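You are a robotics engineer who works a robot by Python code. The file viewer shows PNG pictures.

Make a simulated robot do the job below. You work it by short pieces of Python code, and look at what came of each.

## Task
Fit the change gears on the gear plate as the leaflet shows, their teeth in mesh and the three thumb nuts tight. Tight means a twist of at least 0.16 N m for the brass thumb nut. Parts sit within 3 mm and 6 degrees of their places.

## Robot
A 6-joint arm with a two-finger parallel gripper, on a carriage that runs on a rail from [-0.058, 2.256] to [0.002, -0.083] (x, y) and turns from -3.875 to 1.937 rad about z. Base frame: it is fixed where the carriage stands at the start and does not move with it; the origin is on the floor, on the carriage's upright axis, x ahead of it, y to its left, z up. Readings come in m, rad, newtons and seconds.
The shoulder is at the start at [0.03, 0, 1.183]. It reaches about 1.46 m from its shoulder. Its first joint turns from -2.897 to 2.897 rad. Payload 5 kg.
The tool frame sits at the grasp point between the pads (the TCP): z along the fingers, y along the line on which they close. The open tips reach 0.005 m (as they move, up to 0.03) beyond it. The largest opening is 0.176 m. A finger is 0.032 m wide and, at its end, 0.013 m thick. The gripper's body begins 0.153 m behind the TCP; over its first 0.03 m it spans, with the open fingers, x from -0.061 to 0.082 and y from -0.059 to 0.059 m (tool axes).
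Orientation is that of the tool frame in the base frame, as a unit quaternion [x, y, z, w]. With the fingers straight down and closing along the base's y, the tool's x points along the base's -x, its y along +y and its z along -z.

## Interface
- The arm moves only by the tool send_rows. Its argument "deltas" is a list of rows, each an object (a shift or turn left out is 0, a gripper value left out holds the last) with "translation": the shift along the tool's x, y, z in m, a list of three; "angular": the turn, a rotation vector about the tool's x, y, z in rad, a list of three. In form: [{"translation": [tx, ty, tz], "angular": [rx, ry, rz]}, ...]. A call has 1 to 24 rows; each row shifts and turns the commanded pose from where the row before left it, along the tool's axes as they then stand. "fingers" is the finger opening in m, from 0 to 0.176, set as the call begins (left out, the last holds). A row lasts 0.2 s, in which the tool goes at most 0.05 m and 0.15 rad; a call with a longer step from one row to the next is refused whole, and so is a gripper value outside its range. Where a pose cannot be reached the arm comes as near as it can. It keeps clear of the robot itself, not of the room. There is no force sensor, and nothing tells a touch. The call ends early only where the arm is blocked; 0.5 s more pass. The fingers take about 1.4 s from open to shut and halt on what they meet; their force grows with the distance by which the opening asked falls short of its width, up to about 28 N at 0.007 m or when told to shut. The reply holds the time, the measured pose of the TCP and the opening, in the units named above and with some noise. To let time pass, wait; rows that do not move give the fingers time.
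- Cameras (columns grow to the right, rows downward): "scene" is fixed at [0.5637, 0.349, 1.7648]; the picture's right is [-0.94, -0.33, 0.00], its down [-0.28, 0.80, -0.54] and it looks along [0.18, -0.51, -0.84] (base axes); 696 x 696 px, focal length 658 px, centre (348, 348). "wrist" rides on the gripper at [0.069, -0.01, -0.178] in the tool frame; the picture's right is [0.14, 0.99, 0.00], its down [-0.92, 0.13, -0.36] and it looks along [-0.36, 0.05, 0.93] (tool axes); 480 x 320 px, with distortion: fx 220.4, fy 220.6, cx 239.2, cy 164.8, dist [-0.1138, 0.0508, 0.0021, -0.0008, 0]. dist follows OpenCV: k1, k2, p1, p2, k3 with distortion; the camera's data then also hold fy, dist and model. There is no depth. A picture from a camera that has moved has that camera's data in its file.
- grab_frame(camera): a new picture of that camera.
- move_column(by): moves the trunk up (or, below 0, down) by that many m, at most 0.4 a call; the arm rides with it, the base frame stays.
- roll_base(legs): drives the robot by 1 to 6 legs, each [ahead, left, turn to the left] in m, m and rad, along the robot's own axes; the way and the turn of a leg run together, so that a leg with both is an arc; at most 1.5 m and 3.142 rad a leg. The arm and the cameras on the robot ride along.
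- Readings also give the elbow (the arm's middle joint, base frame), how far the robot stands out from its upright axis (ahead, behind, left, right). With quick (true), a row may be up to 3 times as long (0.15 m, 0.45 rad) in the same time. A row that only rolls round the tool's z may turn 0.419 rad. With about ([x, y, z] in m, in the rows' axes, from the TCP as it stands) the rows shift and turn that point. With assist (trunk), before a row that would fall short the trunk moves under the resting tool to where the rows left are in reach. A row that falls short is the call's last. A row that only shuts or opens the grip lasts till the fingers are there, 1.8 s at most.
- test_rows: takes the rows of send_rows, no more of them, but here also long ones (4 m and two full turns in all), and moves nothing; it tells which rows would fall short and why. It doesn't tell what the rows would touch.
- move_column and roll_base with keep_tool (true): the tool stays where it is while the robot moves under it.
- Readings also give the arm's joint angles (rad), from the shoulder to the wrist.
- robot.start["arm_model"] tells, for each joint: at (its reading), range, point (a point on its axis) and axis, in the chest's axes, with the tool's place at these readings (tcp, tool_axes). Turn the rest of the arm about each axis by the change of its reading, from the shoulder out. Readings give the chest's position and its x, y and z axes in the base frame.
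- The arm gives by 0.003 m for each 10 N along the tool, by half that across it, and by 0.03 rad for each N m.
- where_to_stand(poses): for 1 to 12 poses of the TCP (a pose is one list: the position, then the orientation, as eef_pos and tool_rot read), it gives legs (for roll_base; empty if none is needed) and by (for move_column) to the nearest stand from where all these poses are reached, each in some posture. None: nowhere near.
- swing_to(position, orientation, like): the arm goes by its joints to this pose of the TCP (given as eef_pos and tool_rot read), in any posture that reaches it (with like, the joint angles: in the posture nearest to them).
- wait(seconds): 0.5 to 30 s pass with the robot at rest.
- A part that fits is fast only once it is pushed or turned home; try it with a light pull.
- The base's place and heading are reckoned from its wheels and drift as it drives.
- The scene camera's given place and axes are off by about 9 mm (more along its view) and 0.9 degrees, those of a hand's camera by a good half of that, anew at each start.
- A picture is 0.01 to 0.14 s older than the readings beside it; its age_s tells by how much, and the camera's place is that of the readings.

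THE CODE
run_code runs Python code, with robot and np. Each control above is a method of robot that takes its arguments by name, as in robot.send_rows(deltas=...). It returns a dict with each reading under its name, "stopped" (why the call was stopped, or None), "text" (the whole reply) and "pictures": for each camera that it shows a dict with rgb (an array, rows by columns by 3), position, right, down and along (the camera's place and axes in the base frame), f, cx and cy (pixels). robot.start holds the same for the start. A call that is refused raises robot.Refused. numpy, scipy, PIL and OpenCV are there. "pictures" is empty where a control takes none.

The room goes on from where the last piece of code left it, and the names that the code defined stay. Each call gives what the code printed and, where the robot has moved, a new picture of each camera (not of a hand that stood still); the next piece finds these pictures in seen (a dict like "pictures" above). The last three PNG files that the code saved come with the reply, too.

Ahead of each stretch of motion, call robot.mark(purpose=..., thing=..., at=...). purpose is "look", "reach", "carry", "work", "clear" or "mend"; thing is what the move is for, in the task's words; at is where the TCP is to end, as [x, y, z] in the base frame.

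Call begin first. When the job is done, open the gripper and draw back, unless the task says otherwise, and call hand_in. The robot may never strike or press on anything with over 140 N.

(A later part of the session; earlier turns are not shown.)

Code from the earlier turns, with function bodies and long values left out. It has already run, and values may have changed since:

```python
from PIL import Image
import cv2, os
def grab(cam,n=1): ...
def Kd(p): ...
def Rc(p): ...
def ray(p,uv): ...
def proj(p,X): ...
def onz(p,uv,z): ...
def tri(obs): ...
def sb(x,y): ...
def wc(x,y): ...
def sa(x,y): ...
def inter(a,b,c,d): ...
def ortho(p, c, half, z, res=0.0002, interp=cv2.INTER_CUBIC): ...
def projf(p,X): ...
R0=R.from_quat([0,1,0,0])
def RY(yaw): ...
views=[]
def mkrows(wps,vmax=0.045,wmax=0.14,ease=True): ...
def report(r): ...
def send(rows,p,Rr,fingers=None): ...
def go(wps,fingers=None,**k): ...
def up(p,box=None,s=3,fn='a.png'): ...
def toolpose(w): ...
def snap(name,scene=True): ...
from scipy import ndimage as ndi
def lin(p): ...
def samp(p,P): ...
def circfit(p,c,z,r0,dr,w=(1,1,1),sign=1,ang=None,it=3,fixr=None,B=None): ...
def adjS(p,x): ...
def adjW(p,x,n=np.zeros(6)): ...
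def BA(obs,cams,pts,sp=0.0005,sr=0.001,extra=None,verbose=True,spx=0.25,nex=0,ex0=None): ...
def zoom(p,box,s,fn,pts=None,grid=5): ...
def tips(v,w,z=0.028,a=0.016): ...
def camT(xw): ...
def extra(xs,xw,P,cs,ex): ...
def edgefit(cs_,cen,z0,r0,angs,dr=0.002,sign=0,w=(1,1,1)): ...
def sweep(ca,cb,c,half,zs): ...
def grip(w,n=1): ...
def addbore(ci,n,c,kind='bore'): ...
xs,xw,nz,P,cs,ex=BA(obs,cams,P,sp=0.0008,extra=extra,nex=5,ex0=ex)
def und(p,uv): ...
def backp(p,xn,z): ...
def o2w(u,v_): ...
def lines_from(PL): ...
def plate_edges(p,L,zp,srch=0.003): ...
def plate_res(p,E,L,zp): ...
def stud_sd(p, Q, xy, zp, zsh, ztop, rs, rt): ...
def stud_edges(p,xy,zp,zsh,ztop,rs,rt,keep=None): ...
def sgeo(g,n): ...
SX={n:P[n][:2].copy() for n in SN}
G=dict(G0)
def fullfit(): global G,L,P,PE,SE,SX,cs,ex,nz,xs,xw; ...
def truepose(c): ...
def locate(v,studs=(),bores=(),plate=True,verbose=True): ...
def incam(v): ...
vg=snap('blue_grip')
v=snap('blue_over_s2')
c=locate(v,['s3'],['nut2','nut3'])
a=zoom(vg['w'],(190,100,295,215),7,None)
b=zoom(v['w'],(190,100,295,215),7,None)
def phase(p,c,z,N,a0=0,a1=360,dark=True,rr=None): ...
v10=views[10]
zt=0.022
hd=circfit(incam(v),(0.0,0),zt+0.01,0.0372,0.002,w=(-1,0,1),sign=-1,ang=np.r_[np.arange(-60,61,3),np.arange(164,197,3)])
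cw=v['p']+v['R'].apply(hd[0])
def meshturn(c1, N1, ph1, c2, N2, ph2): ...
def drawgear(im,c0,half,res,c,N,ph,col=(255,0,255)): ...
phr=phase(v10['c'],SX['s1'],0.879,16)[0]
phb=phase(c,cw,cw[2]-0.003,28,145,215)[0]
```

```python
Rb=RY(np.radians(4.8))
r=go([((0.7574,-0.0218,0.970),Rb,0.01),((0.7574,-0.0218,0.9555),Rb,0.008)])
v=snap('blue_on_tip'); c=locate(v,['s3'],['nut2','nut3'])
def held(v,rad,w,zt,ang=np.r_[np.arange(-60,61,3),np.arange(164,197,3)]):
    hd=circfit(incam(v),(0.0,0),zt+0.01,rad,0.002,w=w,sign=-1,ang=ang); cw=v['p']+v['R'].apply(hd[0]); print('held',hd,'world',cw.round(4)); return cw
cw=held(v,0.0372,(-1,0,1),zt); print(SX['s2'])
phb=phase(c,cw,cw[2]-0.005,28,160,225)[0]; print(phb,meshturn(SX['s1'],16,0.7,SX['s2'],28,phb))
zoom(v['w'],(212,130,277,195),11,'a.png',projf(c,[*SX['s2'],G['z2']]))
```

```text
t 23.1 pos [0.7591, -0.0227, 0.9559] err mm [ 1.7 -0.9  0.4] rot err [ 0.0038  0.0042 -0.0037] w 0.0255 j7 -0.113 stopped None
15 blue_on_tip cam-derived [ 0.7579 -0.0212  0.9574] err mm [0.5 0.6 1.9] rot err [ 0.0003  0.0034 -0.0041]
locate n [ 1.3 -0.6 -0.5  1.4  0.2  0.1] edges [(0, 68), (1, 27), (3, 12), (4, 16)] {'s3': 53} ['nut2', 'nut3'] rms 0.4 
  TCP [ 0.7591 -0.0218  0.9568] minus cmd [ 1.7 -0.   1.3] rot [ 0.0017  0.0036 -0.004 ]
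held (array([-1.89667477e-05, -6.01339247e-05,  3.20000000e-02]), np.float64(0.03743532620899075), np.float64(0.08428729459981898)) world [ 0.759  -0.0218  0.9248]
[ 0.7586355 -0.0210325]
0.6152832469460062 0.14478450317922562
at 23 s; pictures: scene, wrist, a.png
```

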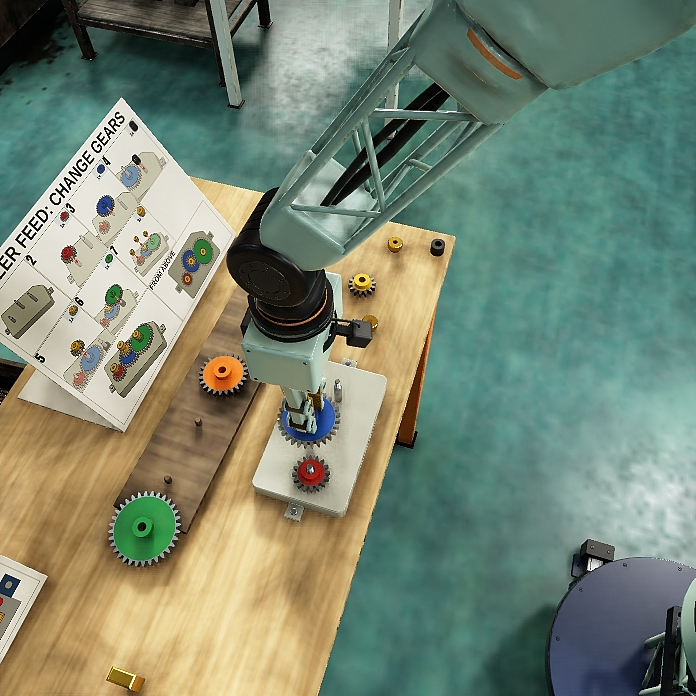

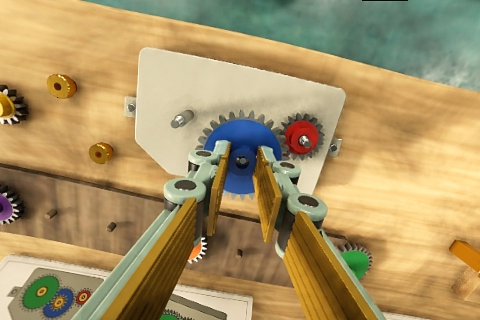

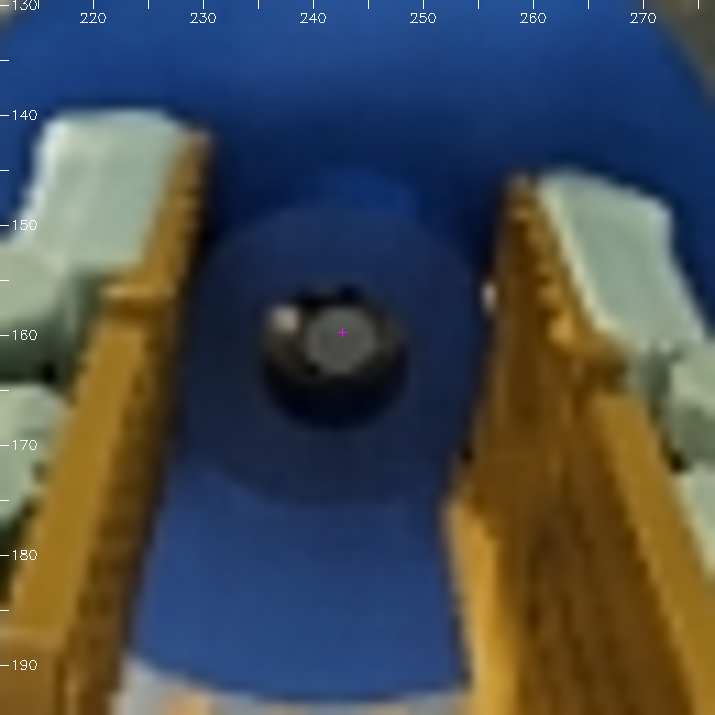

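```python
r=go([((0.7574,-0.0213,0.947),Rb,0.0045),((0.7574,-0.0213,0.926),Rb,0.011),((0.7574,-0.0213,0.9128),Rb,0.0045)])
v=snap('blue_down'); c=locate(v,['s3'],['nut2','nut3'])
cw=held(v,0.0372,(-1,0,1),zt); print(SX['s2'])
zoom(v['w'],(190,100,350,200),8,'a.png',projf(c,[*SX['s2'],G['z2']]))
zoom(v['s'],(270,380,360,500),8,'b.png')
```

```text
t 24.7 pos [0.7575, -0.0222, 0.9148] err mm [ 0.1 -0.9  2. ] rot err [ 0.0039  0.0022 -0.0057] w 0.0255 j7 -0.113 stopped None
16 blue_down cam-derived [ 0.7588 -0.0216  0.9143] err mm [ 1.4 -0.3  1.5] rot err [ 0.0018 -0.0001 -0.0042]
locate n [-0.2  0.3  0.3  0.4  1.  -0.3] edges [(0, 68), (1, 26), (2, 13), (3, 12), (4, 16)] {'s3': 61} ['nut2', 'nut3'] rms 0.38 
  TCP [ 0.7586 -0.0213  0.9146] minus cmd [ 1.2 -0.   1.8] rot [ 0.0022  0.001  -0.0045]
held (array([ 6.92450227e-05, -5.62063866e-05,  3.20000000e-02]), np.float64(0.037290037064450283), np.float64(0.04038495649149028)) world [ 0.7585 -0.0213  0.8826]
[ 0.7586355 -0.0210325]
at 25 s; pictures: scene, wrist, a.png, b.png
```

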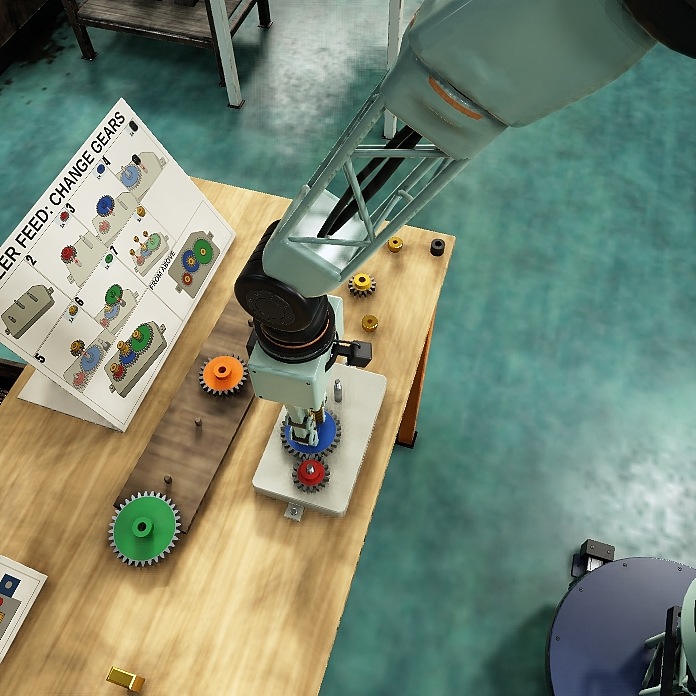

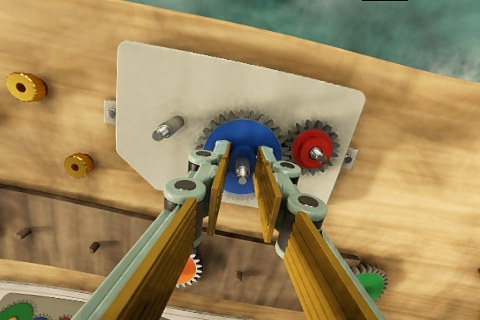

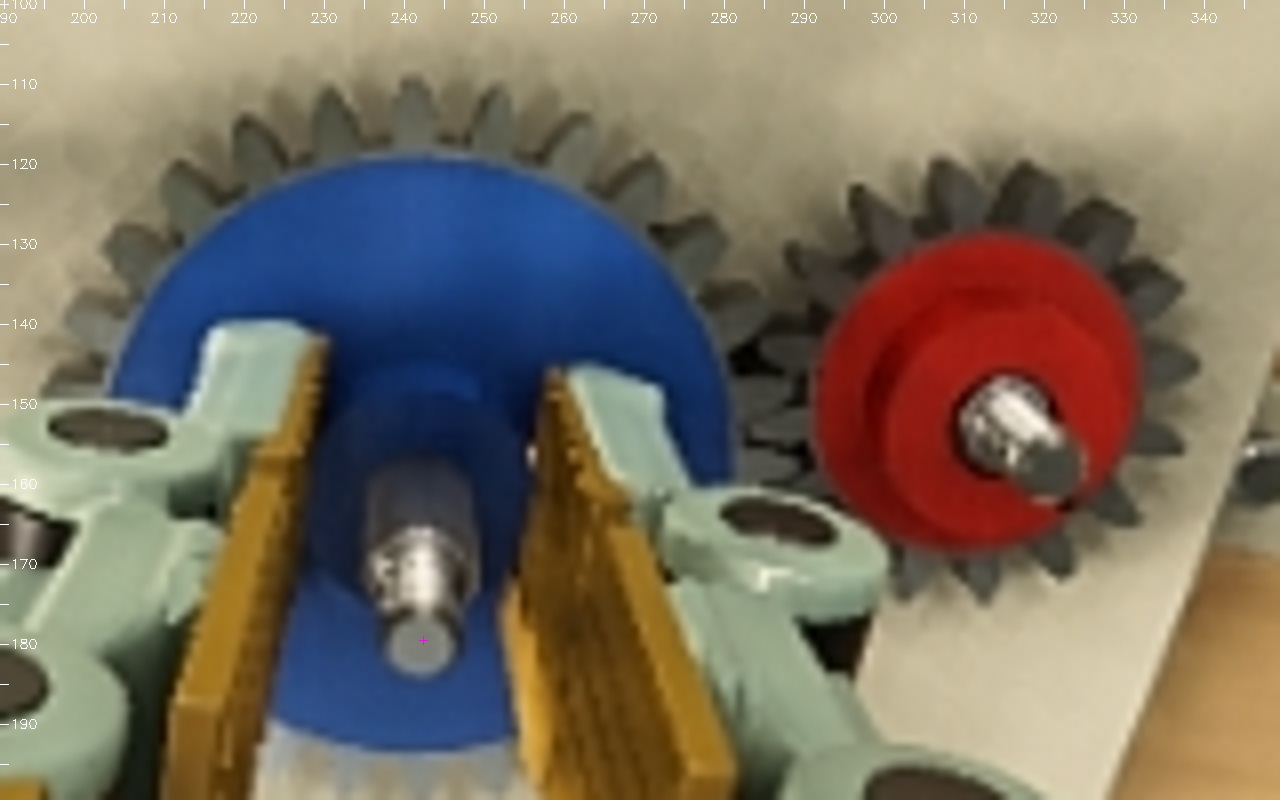

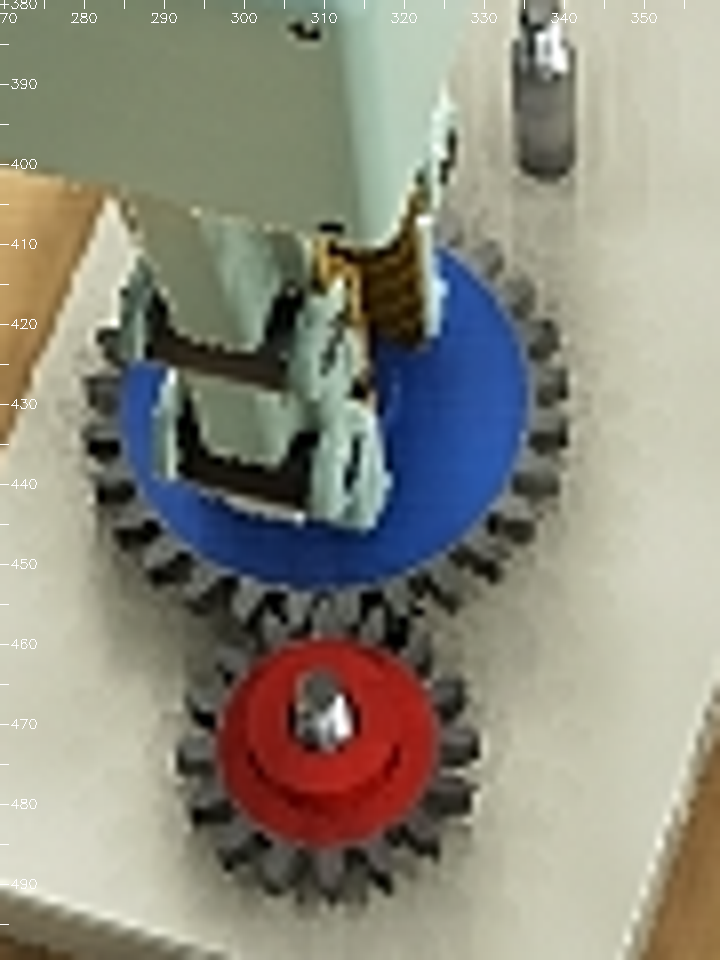

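```python
robot.mark(purpose='clear',thing='blue gear',at=[0.757,-0.021,0.975])
r=grip(0.042)
r=go([((0.7574,-0.0213,0.94),Rb,0.03),((0.7574,-0.0230,0.975),Rb)])
v=snap('blue_left'); c=locate(v,['s3'],['nut2','nut3'])
zoom(v['w'],(170,90,330,200),8,'a.png',projf(c,[[*SX['s2'],G['z2']],[*SX['s1'],G['z1']],[*SX['s3'],G['z2']]]))
robot.mark(purpose='reach',thing='spacer',at=[0.675,-0.441,0.891])
r=go([((0.745,-0.08,0.988),Rb),((0.685,-0.41,0.955),R0),((0.6748,-0.4405,0.922),R0,0.025)])
v=snap('over_spacer'); c=locate(v,[],['nut1','spacer','yellow','nut2'],plate=False)
zoom(v['w'],(190,110,300,200),10,'b.png',projf(c,P['spacer']))
```

```text
t 25.5 pos [0.7566, -0.0223, 0.9131] err mm [-0.8 -1.   0.3] rot err [0.002  0.0001 0.0043] w 0.0416 j7 -0.122 stopped None
t 26.4 pos [0.7573, -0.0245, 0.9756] err mm [-0.1 -1.5  0.6] rot err [ 0.0021 -0.0019  0.0063] w 0.0416 j7 -0.126 stopped None
17 blue_left cam-derived [ 0.7571 -0.0231  0.9756] err mm [-0.3 -0.1  0.6] rot err [ 0.0038 -0.0045  0.003 ]
locate n [0.4 0.2 0.5 0.  0.7 0.9] edges [(0, 68), (1, 27), (2, 20), (3, 12), (4, 15)] {'s3': 50} ['nut2', 'nut3'] rms 0.35 
  TCP [ 0.7575 -0.0229  0.9761] minus cmd [0.1 0.1 1.1] rot [ 0.0038 -0.0039  0.0039]
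t 29.3 pos [0.676, -0.444, 0.9232] err mm [ 1.2 -3.5  1.2] rot err [0.006 0.002 0.   ] w 0.0416 j7 -0.609 stopped None
18 over_spacer cam-derived [ 0.6772 -0.4418  0.9233] err mm [ 2.4 -1.3  1.3] rot err [ 0.0054 -0.0007  0.002 ]
locate n [-1.8 -0.8 -0.4  0.   0.  -0.1] edges [] {} ['nut1', 'spacer', 'yellow', 'nut2'] rms 0.88 
  TCP [ 0.6754 -0.4426  0.9229] minus cmd [ 0.6 -2.1  0.9] rot [ 0.0054 -0.0007  0.0019]
at 29 s; pictures: scene, wrist, a.png, b.png
```

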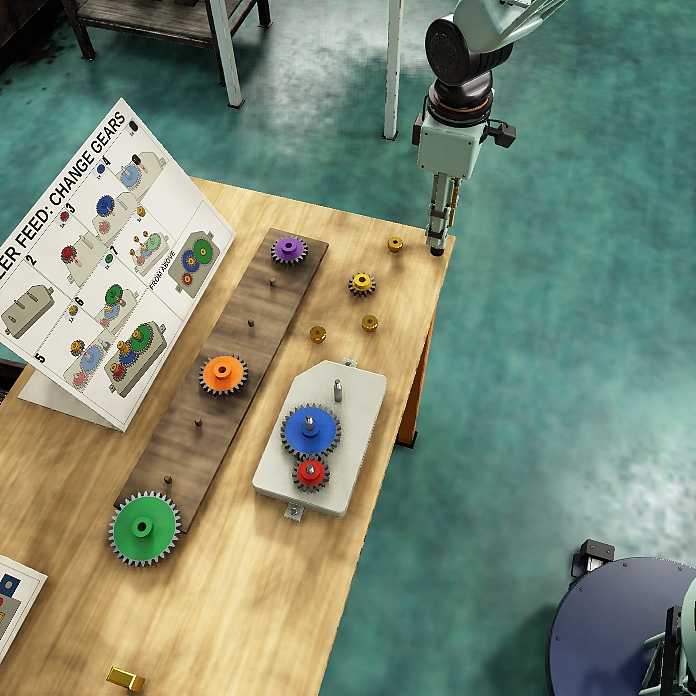

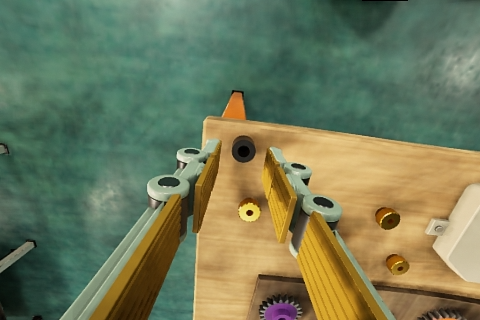

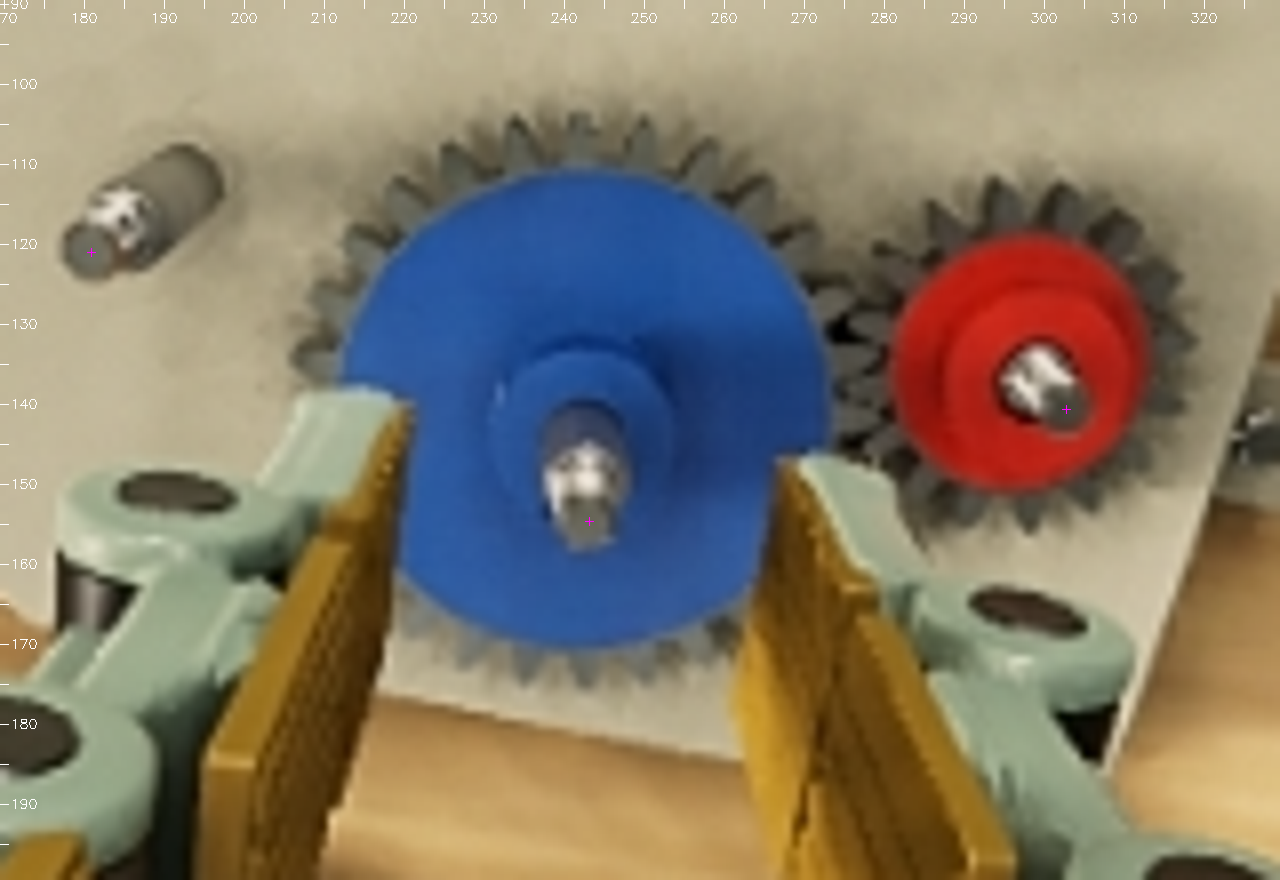

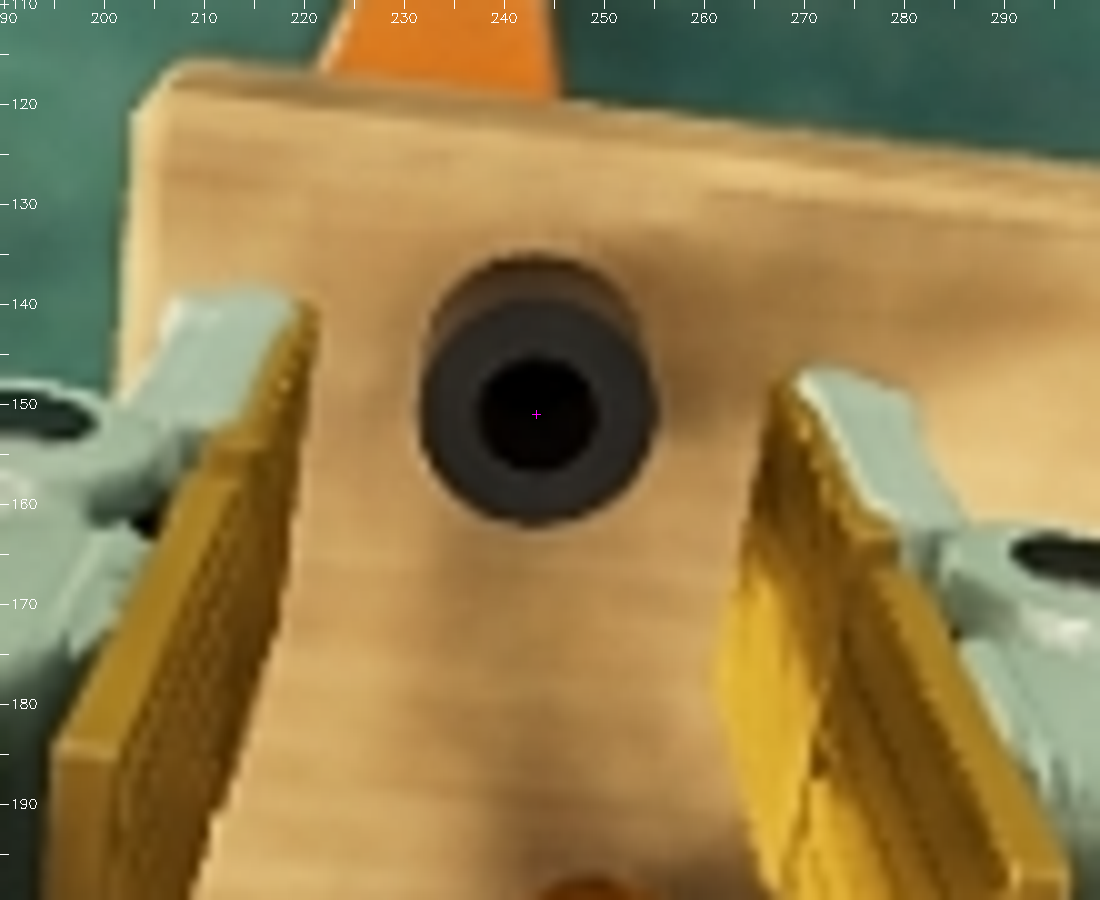

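```python
print(P['spacer'])
r=go([((0.6742,-0.4395,0.902),R0,0.02),((0.6742,-0.4395,0.8902),R0,0.008)])
v=snap('at_spacer'); c=locate(v,[],['nut1','spacer','nut2','nut3'],plate=False)
hs=v['R'].inv().apply(P['spacer']-v['p']); print('top in tool',hs)
if np.linalg.norm(hs[:2])<0.003:
    r=grip(0.0); vg=snap('spacer_grip'); zoom(vg['w'],(200,120,290,200),10,'a.png')
```

```text
[ 0.67459161 -0.44091006  0.86875485]
t 30.4 pos [0.675, -0.4409, 0.8913] err mm [ 0.8 -1.4  1.1] rot err [-0.002  0.004  0.002] w 0.0416 j7 -0.597 stopped None
19 at_spacer cam-derived [ 0.6748 -0.4416  0.8912] err mm [ 0.6 -2.1  1. ] rot err [-0.0008  0.0003  0.0006]
locate n [-1.   0.4 -0.2 -0.3  0.3  1.8] edges [] {} ['nut1', 'spacer', 'nut2', 'nut3'] rms 0.75 
  TCP [ 0.6739 -0.4412  0.8909] minus cmd [-0.3 -1.7  0.7] rot [-0.0011  0.0006  0.0025]
top in tool [-0.00072202  0.00031615  0.02217128]
t 31.1 pos [0.6749, -0.4408, 0.8915] err mm [ 0.7 -1.3  1.3] rot err [-0.002  0.004  0.002] w 0.023 j7 -0.599 stopped None
20 spacer_grip cam-derived [ 0.6748 -0.4416  0.8914] err mm [ 0.6 -2.1  1.2] rot err [-0.0007 -0.0004  0.0007]
at 31 s; pictures: scene, wrist, a.png
```

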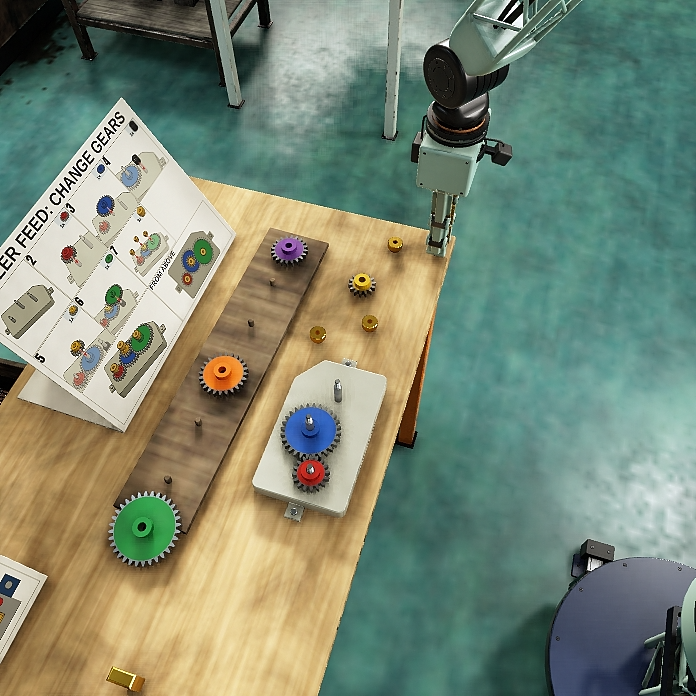

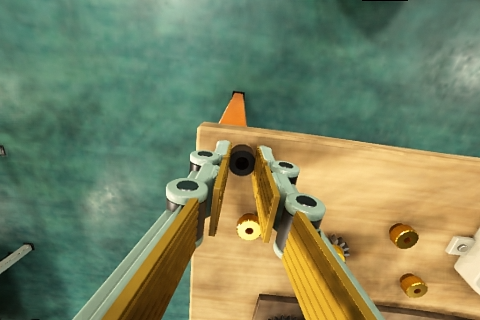

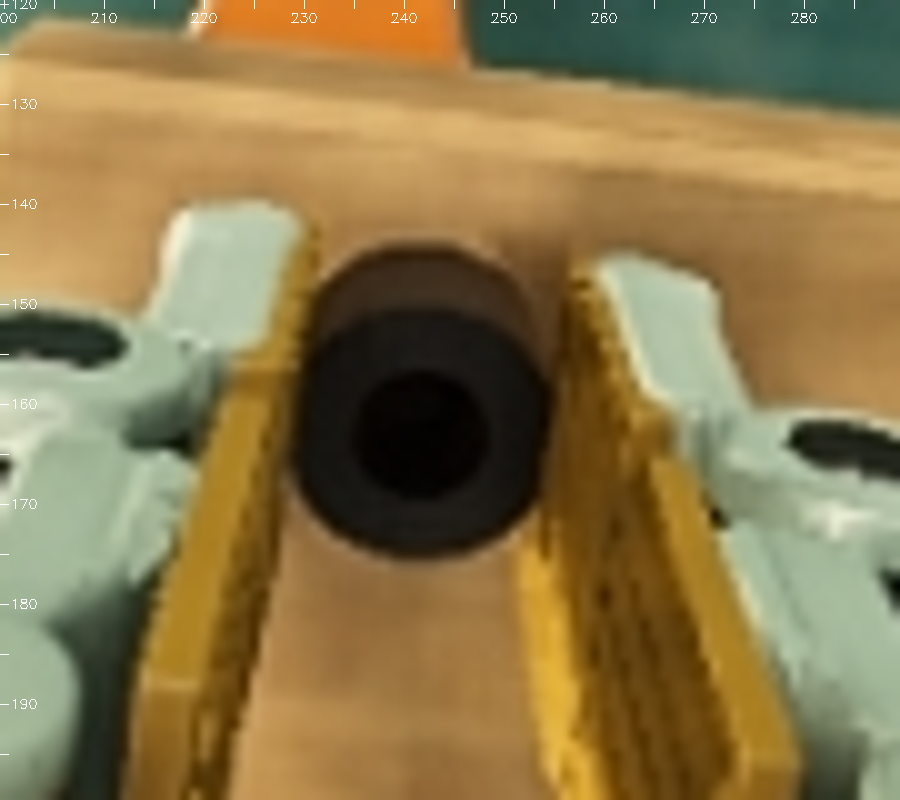

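```python
robot.mark(purpose='carry',thing='spacer',at=[0.7388,-0.0876,0.915])
r=go([((0.6745,-0.438,0.915),R0,0.025),((0.685,-0.385,0.96),R0),((0.715,-0.21,0.99),R0),((0.735,-0.105,0.99),R0),((0.7375,-0.0880,0.979),R0,0.015)])
v=snap('spacer_over_s3'); c=locate(v,[],['nut2','nut3','yellow'])
zt=0.0224
hb=circfit(incam(v),(0.0,0),zt,0.006,0.002,sign=1); print(hb)
ho=circfit(incam(v),(0.0,0),zt,0.012,0.002,sign=1,ang=np.arange(135,226,4),fixr=0.012); print(ho)
hl=circfit(incam(v),(0.0,0),zt+0.02,0.012,0.002,sign=1,ang=np.arange(-60,45,4),fixr=0.012); print(hl)
print([(v['p']+v['R'].apply(h[0])).round(4) for h in (hb,ho,hl)],SX['s3'])
a=zoom(vg['w'],(212,125,277,190),11,None); b=zoom(v['w'],(212,125,277,190),11,None,projf(c,[*SX['s3'],G['z2']]))
Image.fromarray(np.hstack([a,b])).save('a.png')
```

```text
t 34.1 pos [0.735, -0.0879, 0.9773] err mm [-2.5  0.1 -1.7] rot err [-0.004  0.004  0.002] w 0.023 j7 -0.12 stopped None
21 spacer_over_s3 cam-derived [ 0.7367 -0.0894  0.9789] err mm [-0.8 -1.4 -0.1] rot err [-0.0021  0.0021  0.0011]
locate n [-0.   1.   0.2 -1.  -0.   0.4] edges [(1, 27), (2, 18), (4, 13)] {} ['nut2', 'nut3', 'yellow'] rms 0.6 
  TCP [ 0.7367 -0.0884  0.9791] minus cmd [-0.8 -0.4  0.1] rot [-0.0031  0.0021  0.0016]
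(array([-0.00179165,  0.00013489,  0.0224    ]), np.float64(0.005122729727221481), np.float64(0.08530455046816814))
(array([-0.0010642 , -0.00011426,  0.0224    ]), 0.012, np.float64(0.07798293095235838))
(array([-0.00019635, -0.00012014,  0.0424    ]), 0.012, np.float64(0.0681224168253526))
[array([ 0.7384, -0.0883,  0.9567]), array([ 0.7377, -0.0886,  0.9567]), array([ 0.7368, -0.0886,  0.9367])] [ 0.73883913 -0.08764199]
at 34 s; pictures: scene, wrist, a.png
```

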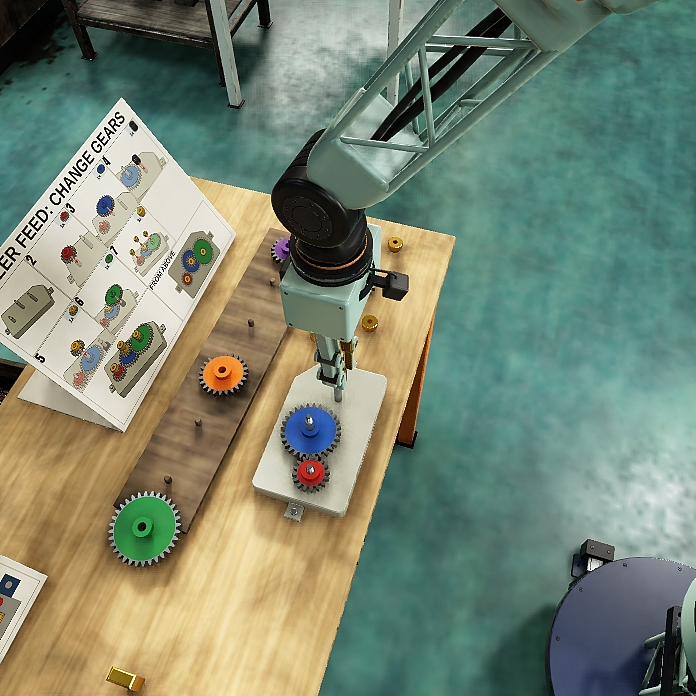

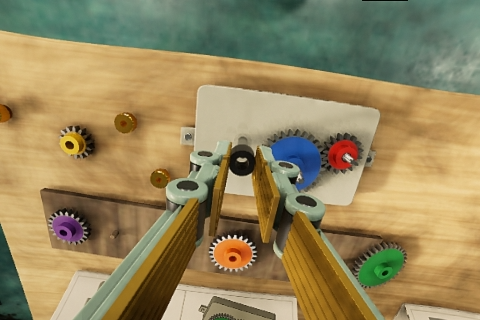

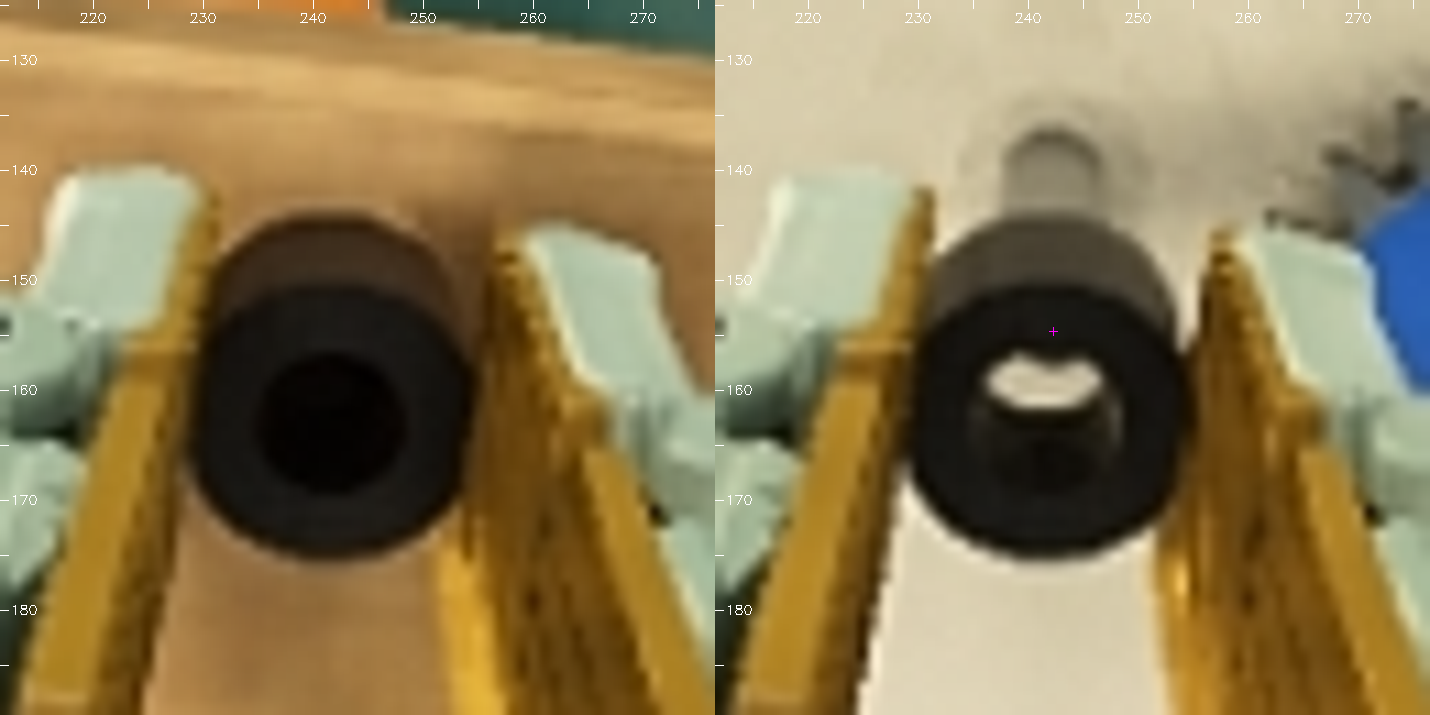

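```python
r=go([((0.7386,-0.0872,0.972),R0,0.01),((0.7386,-0.0872,0.9565),R0,0.008)])
v=snap('spacer_on_tip'); c=locate(v,[],['nut2','nut3','yellow'])
ho=circfit(incam(v),(0.0,0),zt,0.012,0.002,sign=1,ang=np.arange(135,226,4),fixr=0.0117); print(ho)
hl=circfit(incam(v),(0.0,0),zt+0.02,0.012,0.002,sign=1,ang=np.arange(-60,45,4),fixr=0.0117); print(hl)
print([(v['p']+v['R'].apply(h[0])).round(4) for h in (ho,hl)],SX['s3'])
def tipseen(v,s):
    ztp=sgeo(G,s)[2]; cc,rr,e=circfit(v['c'],SX[s],ztp,0.0031,0.0015,sign=-1); print('tip seen',cc.round(4),round(rr,4),round(e,2),'in tool',v['R'].inv().apply(cc-v['p']).round(4)); return cc
tipseen(v,'s3')
zoom(v['w'],(212,125,277,190),11,'a.png',projf(c,[*SX['s3'],G['z2']]))
```

```text
t 35.2 pos [0.7375, -0.0886, 0.9572] err mm [-1.1 -1.4  0.7] rot err [ 0.002 -0.006  0.002] w 0.023 j7 -0.129 stopped None
22 spacer_on_tip cam-derived [ 0.7388 -0.0882  0.9572] err mm [ 0.2 -1.   0.7] rot err [ 0.001  -0.0058  0.001 ]
locate n [-0.4  0.9  0.2 -0.   0.2  0.1] edges [(1, 27), (2, 21), (4, 16)] {} ['nut2', 'yellow'] rms 0.4 
  TCP [ 0.7384 -0.0872  0.9574] minus cmd [-0.2 -0.   0.9] rot [ 0.0009 -0.0056  0.0011]
(array([-0.00140678, -0.00012105,  0.0224    ]), 0.0117, np.float64(0.09454676008756797))
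(array([ 0.00015524, -0.00020151,  0.0424    ]), 0.0117, np.float64(0.11267666930756244))
[array([ 0.7399, -0.0873,  0.935 ]), array([ 0.7385, -0.0874,  0.915 ])] [ 0.73883913 -0.08764199]
tip seen [ 0.7395 -0.0873  0.928 ] 0.003 0.08 in tool [-0.0009 -0.0001  0.0294]
at 35 s; pictures: scene, wrist, a.png
```

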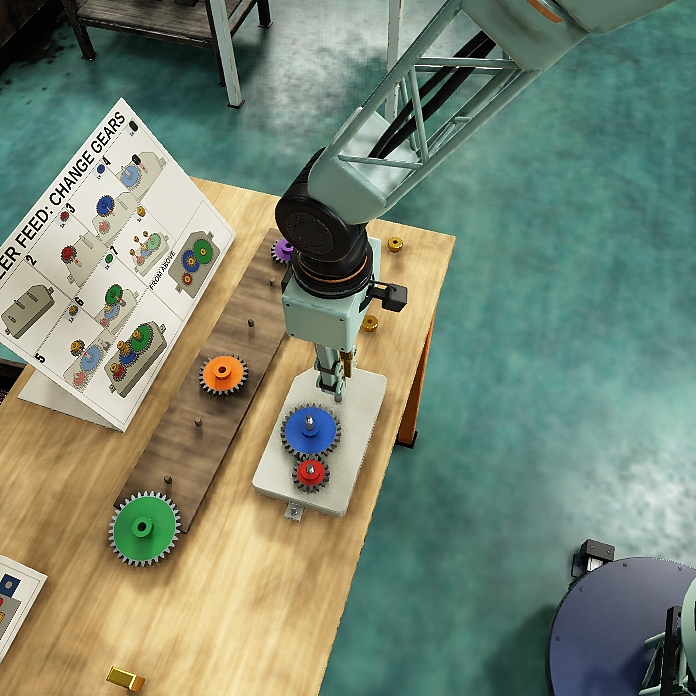

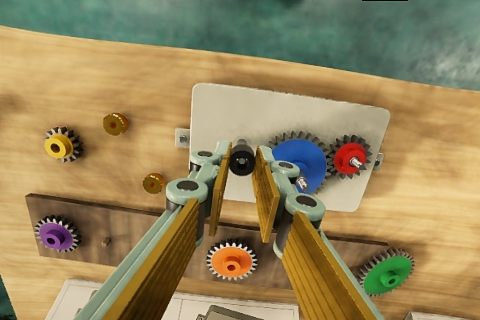

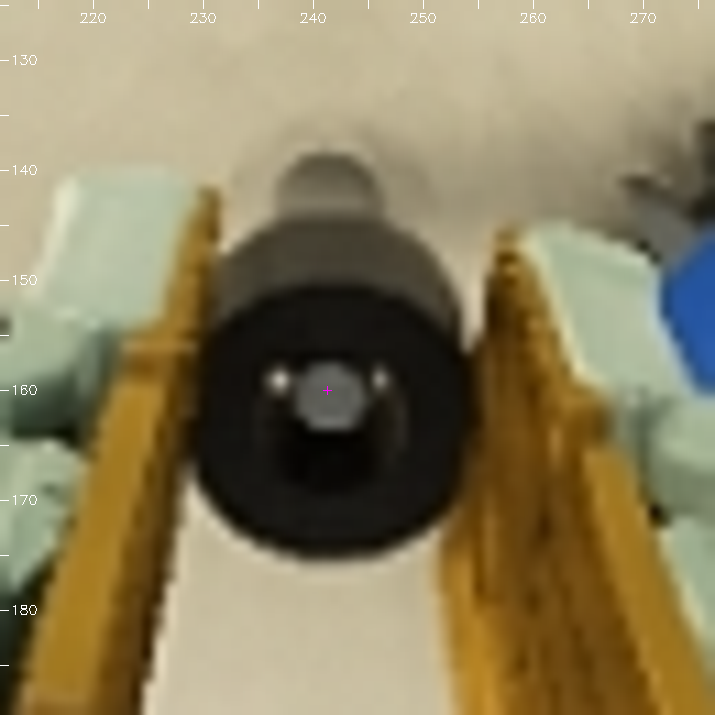

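```python
r=go([((0.7387,-0.0872,0.948),R0,0.0045),((0.7387,-0.0872,0.922),R0,0.013),((0.7387,-0.0872,0.9138),R0,0.0045)])
v=snap('spacer_down'); c=locate(v,[],['nut2','nut3'])
ho=circfit(incam(v),(0.0,0),zt,0.012,0.002,sign=1,ang=np.arange(135,226,4),fixr=0.0117); print(ho)
zoom(v['w'],(200,120,300,200),11,'a.png',projf(c,[*SX['s3'],G['z2']]))
```

```text
t 36.6 pos [0.7368, -0.0886, 0.915] err mm [-1.9 -1.4  1.2] rot err [0.002 0.002 0.002] w 0.023 j7 -0.131 stopped None
23 spacer_down cam-derived [ 0.7396 -0.0881  0.9154] err mm [ 0.9 -0.9  1.6] rot err [ 0.0028 -0.0006  0.0025]
locate n [-1.3  0.6 -0.1 -0.1  0.4 -0.1] edges [(1, 27), (2, 28), (4, 16)] {} ['nut2', 'nut3'] rms 0.48 
  TCP [ 0.7382 -0.0876  0.9153] minus cmd [-0.5 -0.4  1.5] rot [ 0.0027 -0.0002  0.0024]
(array([-0.00193714,  0.00027978,  0.0224    ]), 0.0117, np.float64(0.16715343955061382))
at 37 s; pictures: scene, wrist, a.png
```

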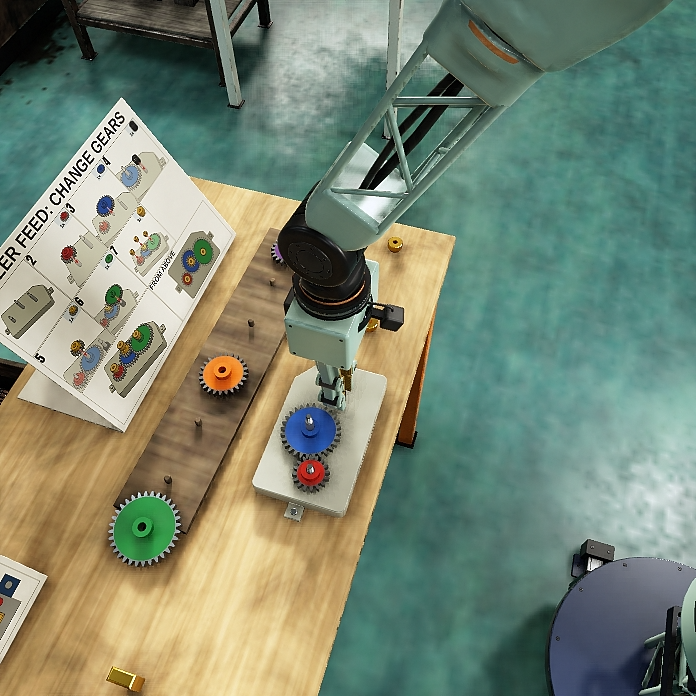

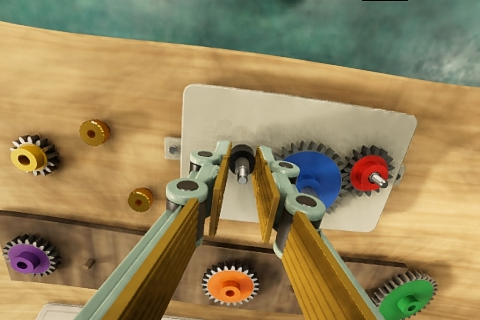

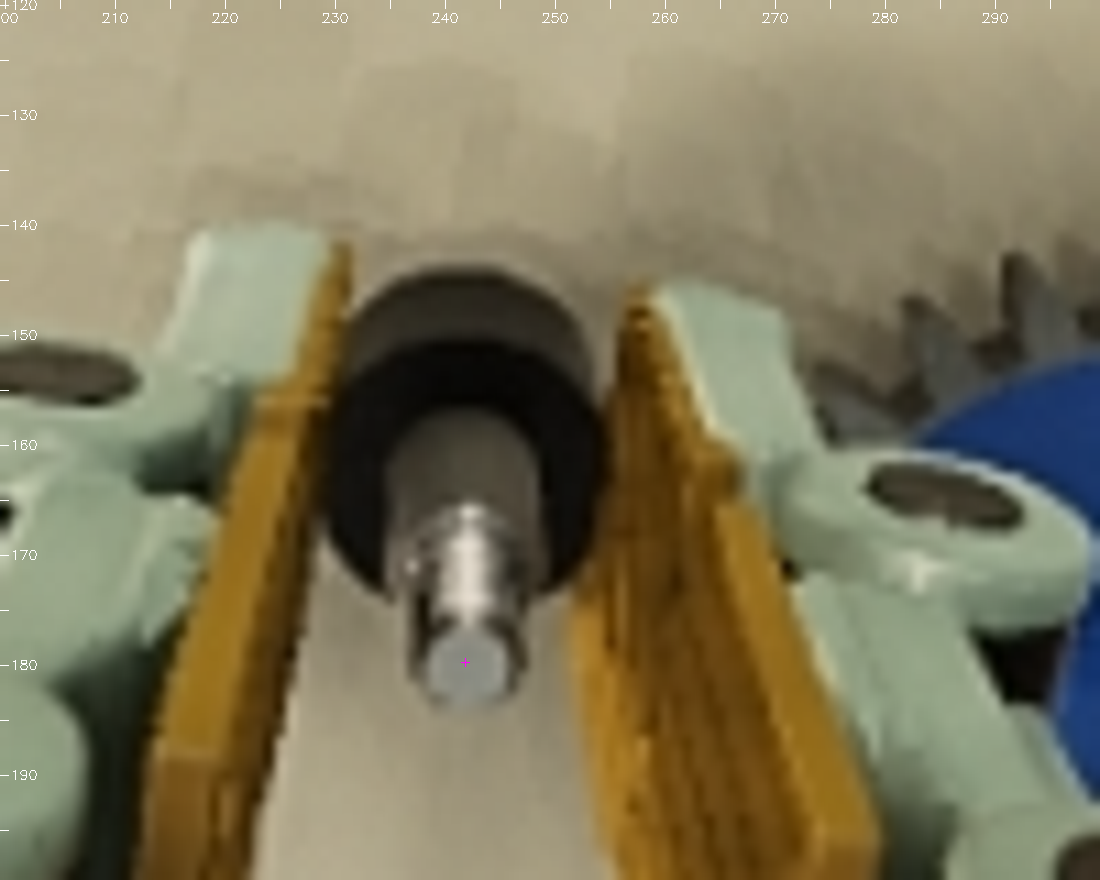

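```python
robot.mark(purpose='clear',thing='spacer',at=[0.7387,-0.087,0.972])
r=grip(0.036)
r=go([((0.7387,-0.0872,0.94),R0,0.03),((0.7387,-0.0880,0.972),R0)],fingers=0.044)
v=snap('spacer_left'); c=locate(v,[],['nut2','nut3','yellow'])
robot.mark(purpose='reach',thing='yellow gear',at=[0.778,-0.3215,0.890])
r=go([((0.746,-0.135,0.982),R0),((0.774,-0.295,0.95),R0),((0.7778,-0.3205,0.92),R0,0.022)])
v=snap('over_yellow'); c=locate(v,[],['nut1','yellow','nut2','nut3'],plate=False)
zoom(v['w'],(190,110,300,200),10,'b.png',projf(c,P['yellow'])); print(P['yellow'])
```

```text
t 37.2 pos [0.7385, -0.0877, 0.9132] err mm [-0.2 -0.5 -0.6] rot err [0.002 0.002 0.002] w 0.0363 j7 -0.131 stopped None
t 38.1 pos [0.7395, -0.0888, 0.972] err mm [ 0.8 -0.8  0. ] rot err [ 0.    -0.002  0.002] w 0.0438 j7 -0.131 stopped None
24 spacer_left cam-derived [ 0.7396 -0.0886  0.9721] err mm [ 0.9 -0.6  0.1] rot err [ 0.0022 -0.0026  0.0009]
locate n [ 0.4  0.5  1.8 -0.1 -0.1  0.5] edges [(1, 27), (2, 16), (3, 4), (4, 12)] {} ['nut2', 'nut3', 'yellow'] rms 0.97 
  TCP [ 0.7399 -0.0881  0.9739] minus cmd [ 1.2 -0.1  1.9] rot [ 0.0021 -0.0027  0.0014]
t 40.2 pos [0.7782, -0.321, 0.9216] err mm [ 0.4 -0.5  1.6] rot err [0.008 0.004 0.002] w 0.0438 j7 -0.419 stopped None
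25 over_yellow cam-derived [ 0.7792 -0.3221  0.923 ] err mm [ 1.4 -1.6  3. ] rot err [0.0073 0.001  0.0016]
locate n [-1.2  1.3  0.1  0.3  0.1  0.3] edges [] {} ['nut1', 'yellow', 'nut2', 'nut3'] rms 1.2 
  TCP [ 0.778  -0.3208  0.9232] minus cmd [ 0.2 -0.3  3.2] rot [0.0075 0.0011 0.0019]
[ 0.77808123 -0.32123483  0.86808976]
at 40 s; pictures: scene, wrist, b.png
```

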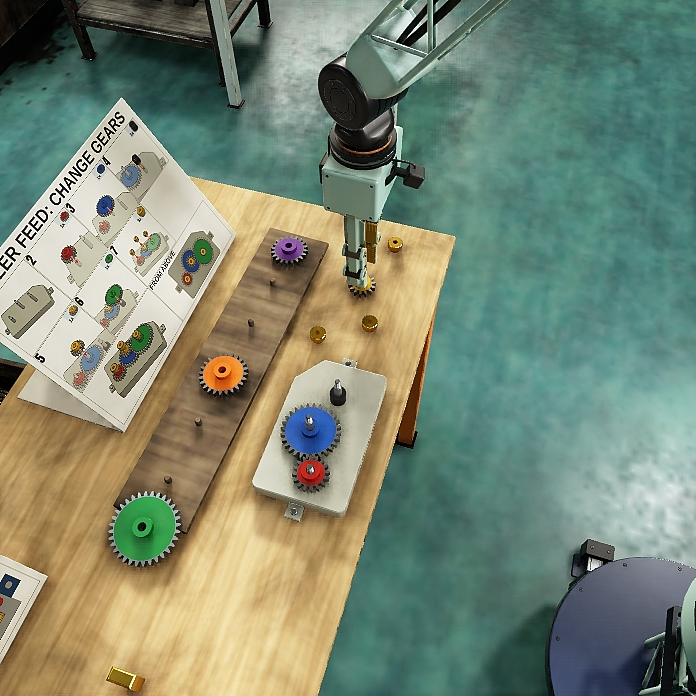

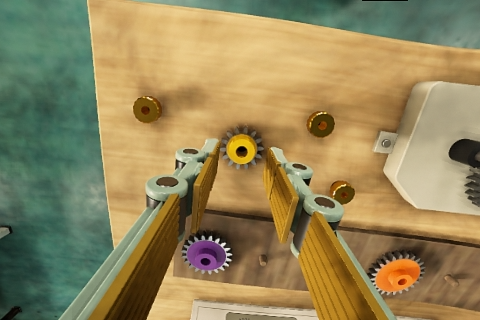

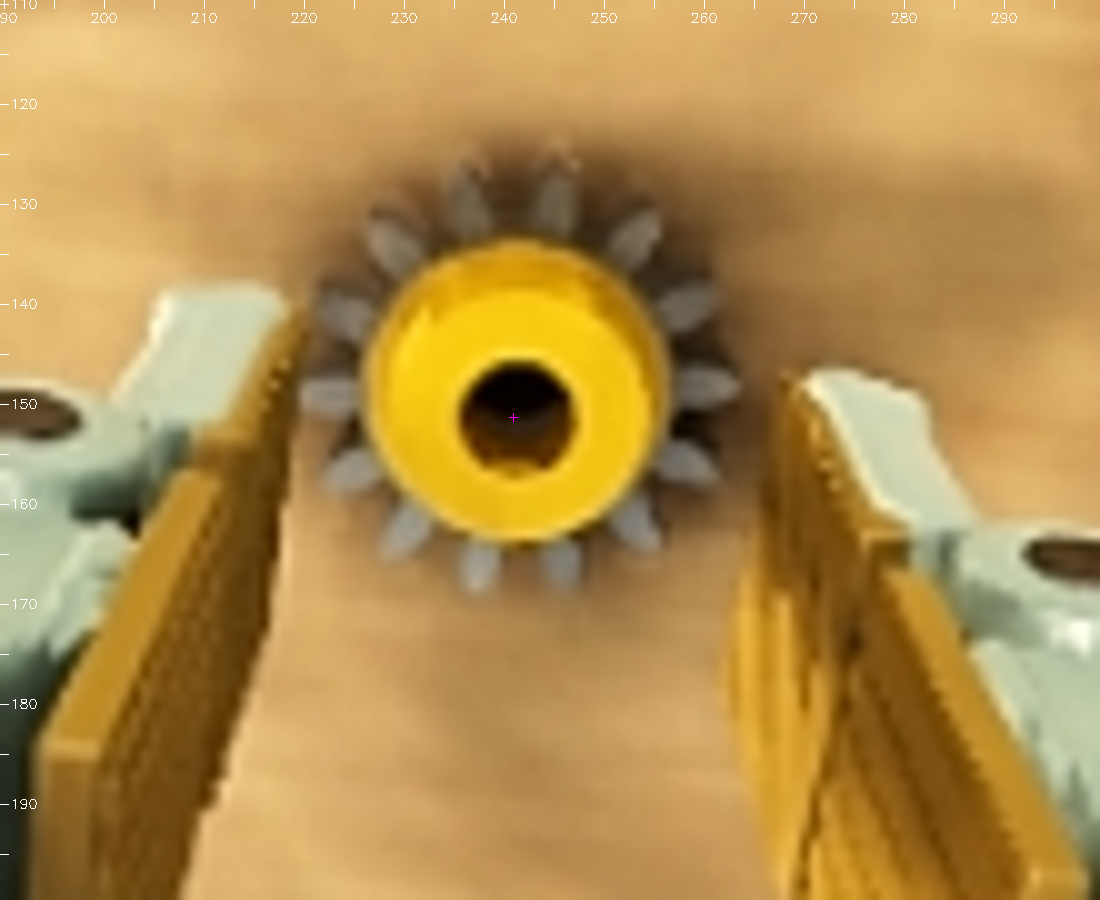

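```python
r=go([((0.7779,-0.3205,0.901),R0,0.02),((0.7779,-0.3205,0.8892),R0,0.008)])
v=snap('at_yellow'); c=locate(v,[],['nut1','yellow','nut2','purple'],plate=False)
hs=v['R'].inv().apply(P['yellow']-v['p']); print('top in tool',hs)
if np.linalg.norm(hs[:2])<0.003 and 0.0205<hs[2]<0.0245:
    r=grip(0.0); vg=snap('yellow_grip'); zoom(vg['w'],(200,120,290,200),10,'a.png')
```

```text
t 41.1 pos [0.7793, -0.3217, 0.8895] err mm [ 1.4 -1.2  0.3] rot err [0.004 0.002 0.002] w 0.0438 j7 -0.412 stopped None
26 at_yellow cam-derived [ 0.7782 -0.3212  0.8904] err mm [ 0.3 -0.7  1.2] rot err [0.0036 0.0013 0.002 ]
locate n [ 0.2  0.1 -0.  -0.  -0.   0. ] edges [] {} ['nut1', 'yellow', 'nut2', 'purple'] rms 0.19 
  TCP [ 0.7784 -0.3212  0.8903] minus cmd [ 0.5 -0.7  1.1] rot [0.0036 0.0012 0.002 ]
top in tool [ 0.0002767  -0.00015997  0.02221858]
t 41.9 pos [0.7791, -0.3217, 0.8897] err mm [ 1.2 -1.2  0.5] rot err [0.002 0.    0.002] w 0.025 j7 -0.412 stopped None
27 yellow_grip cam-derived [ 0.778  -0.3213  0.8905] err mm [ 0.1 -0.8  1.3] rot err [0.0034 0.0006 0.0021]
at 42 s; pictures: scene, wrist, a.png
```

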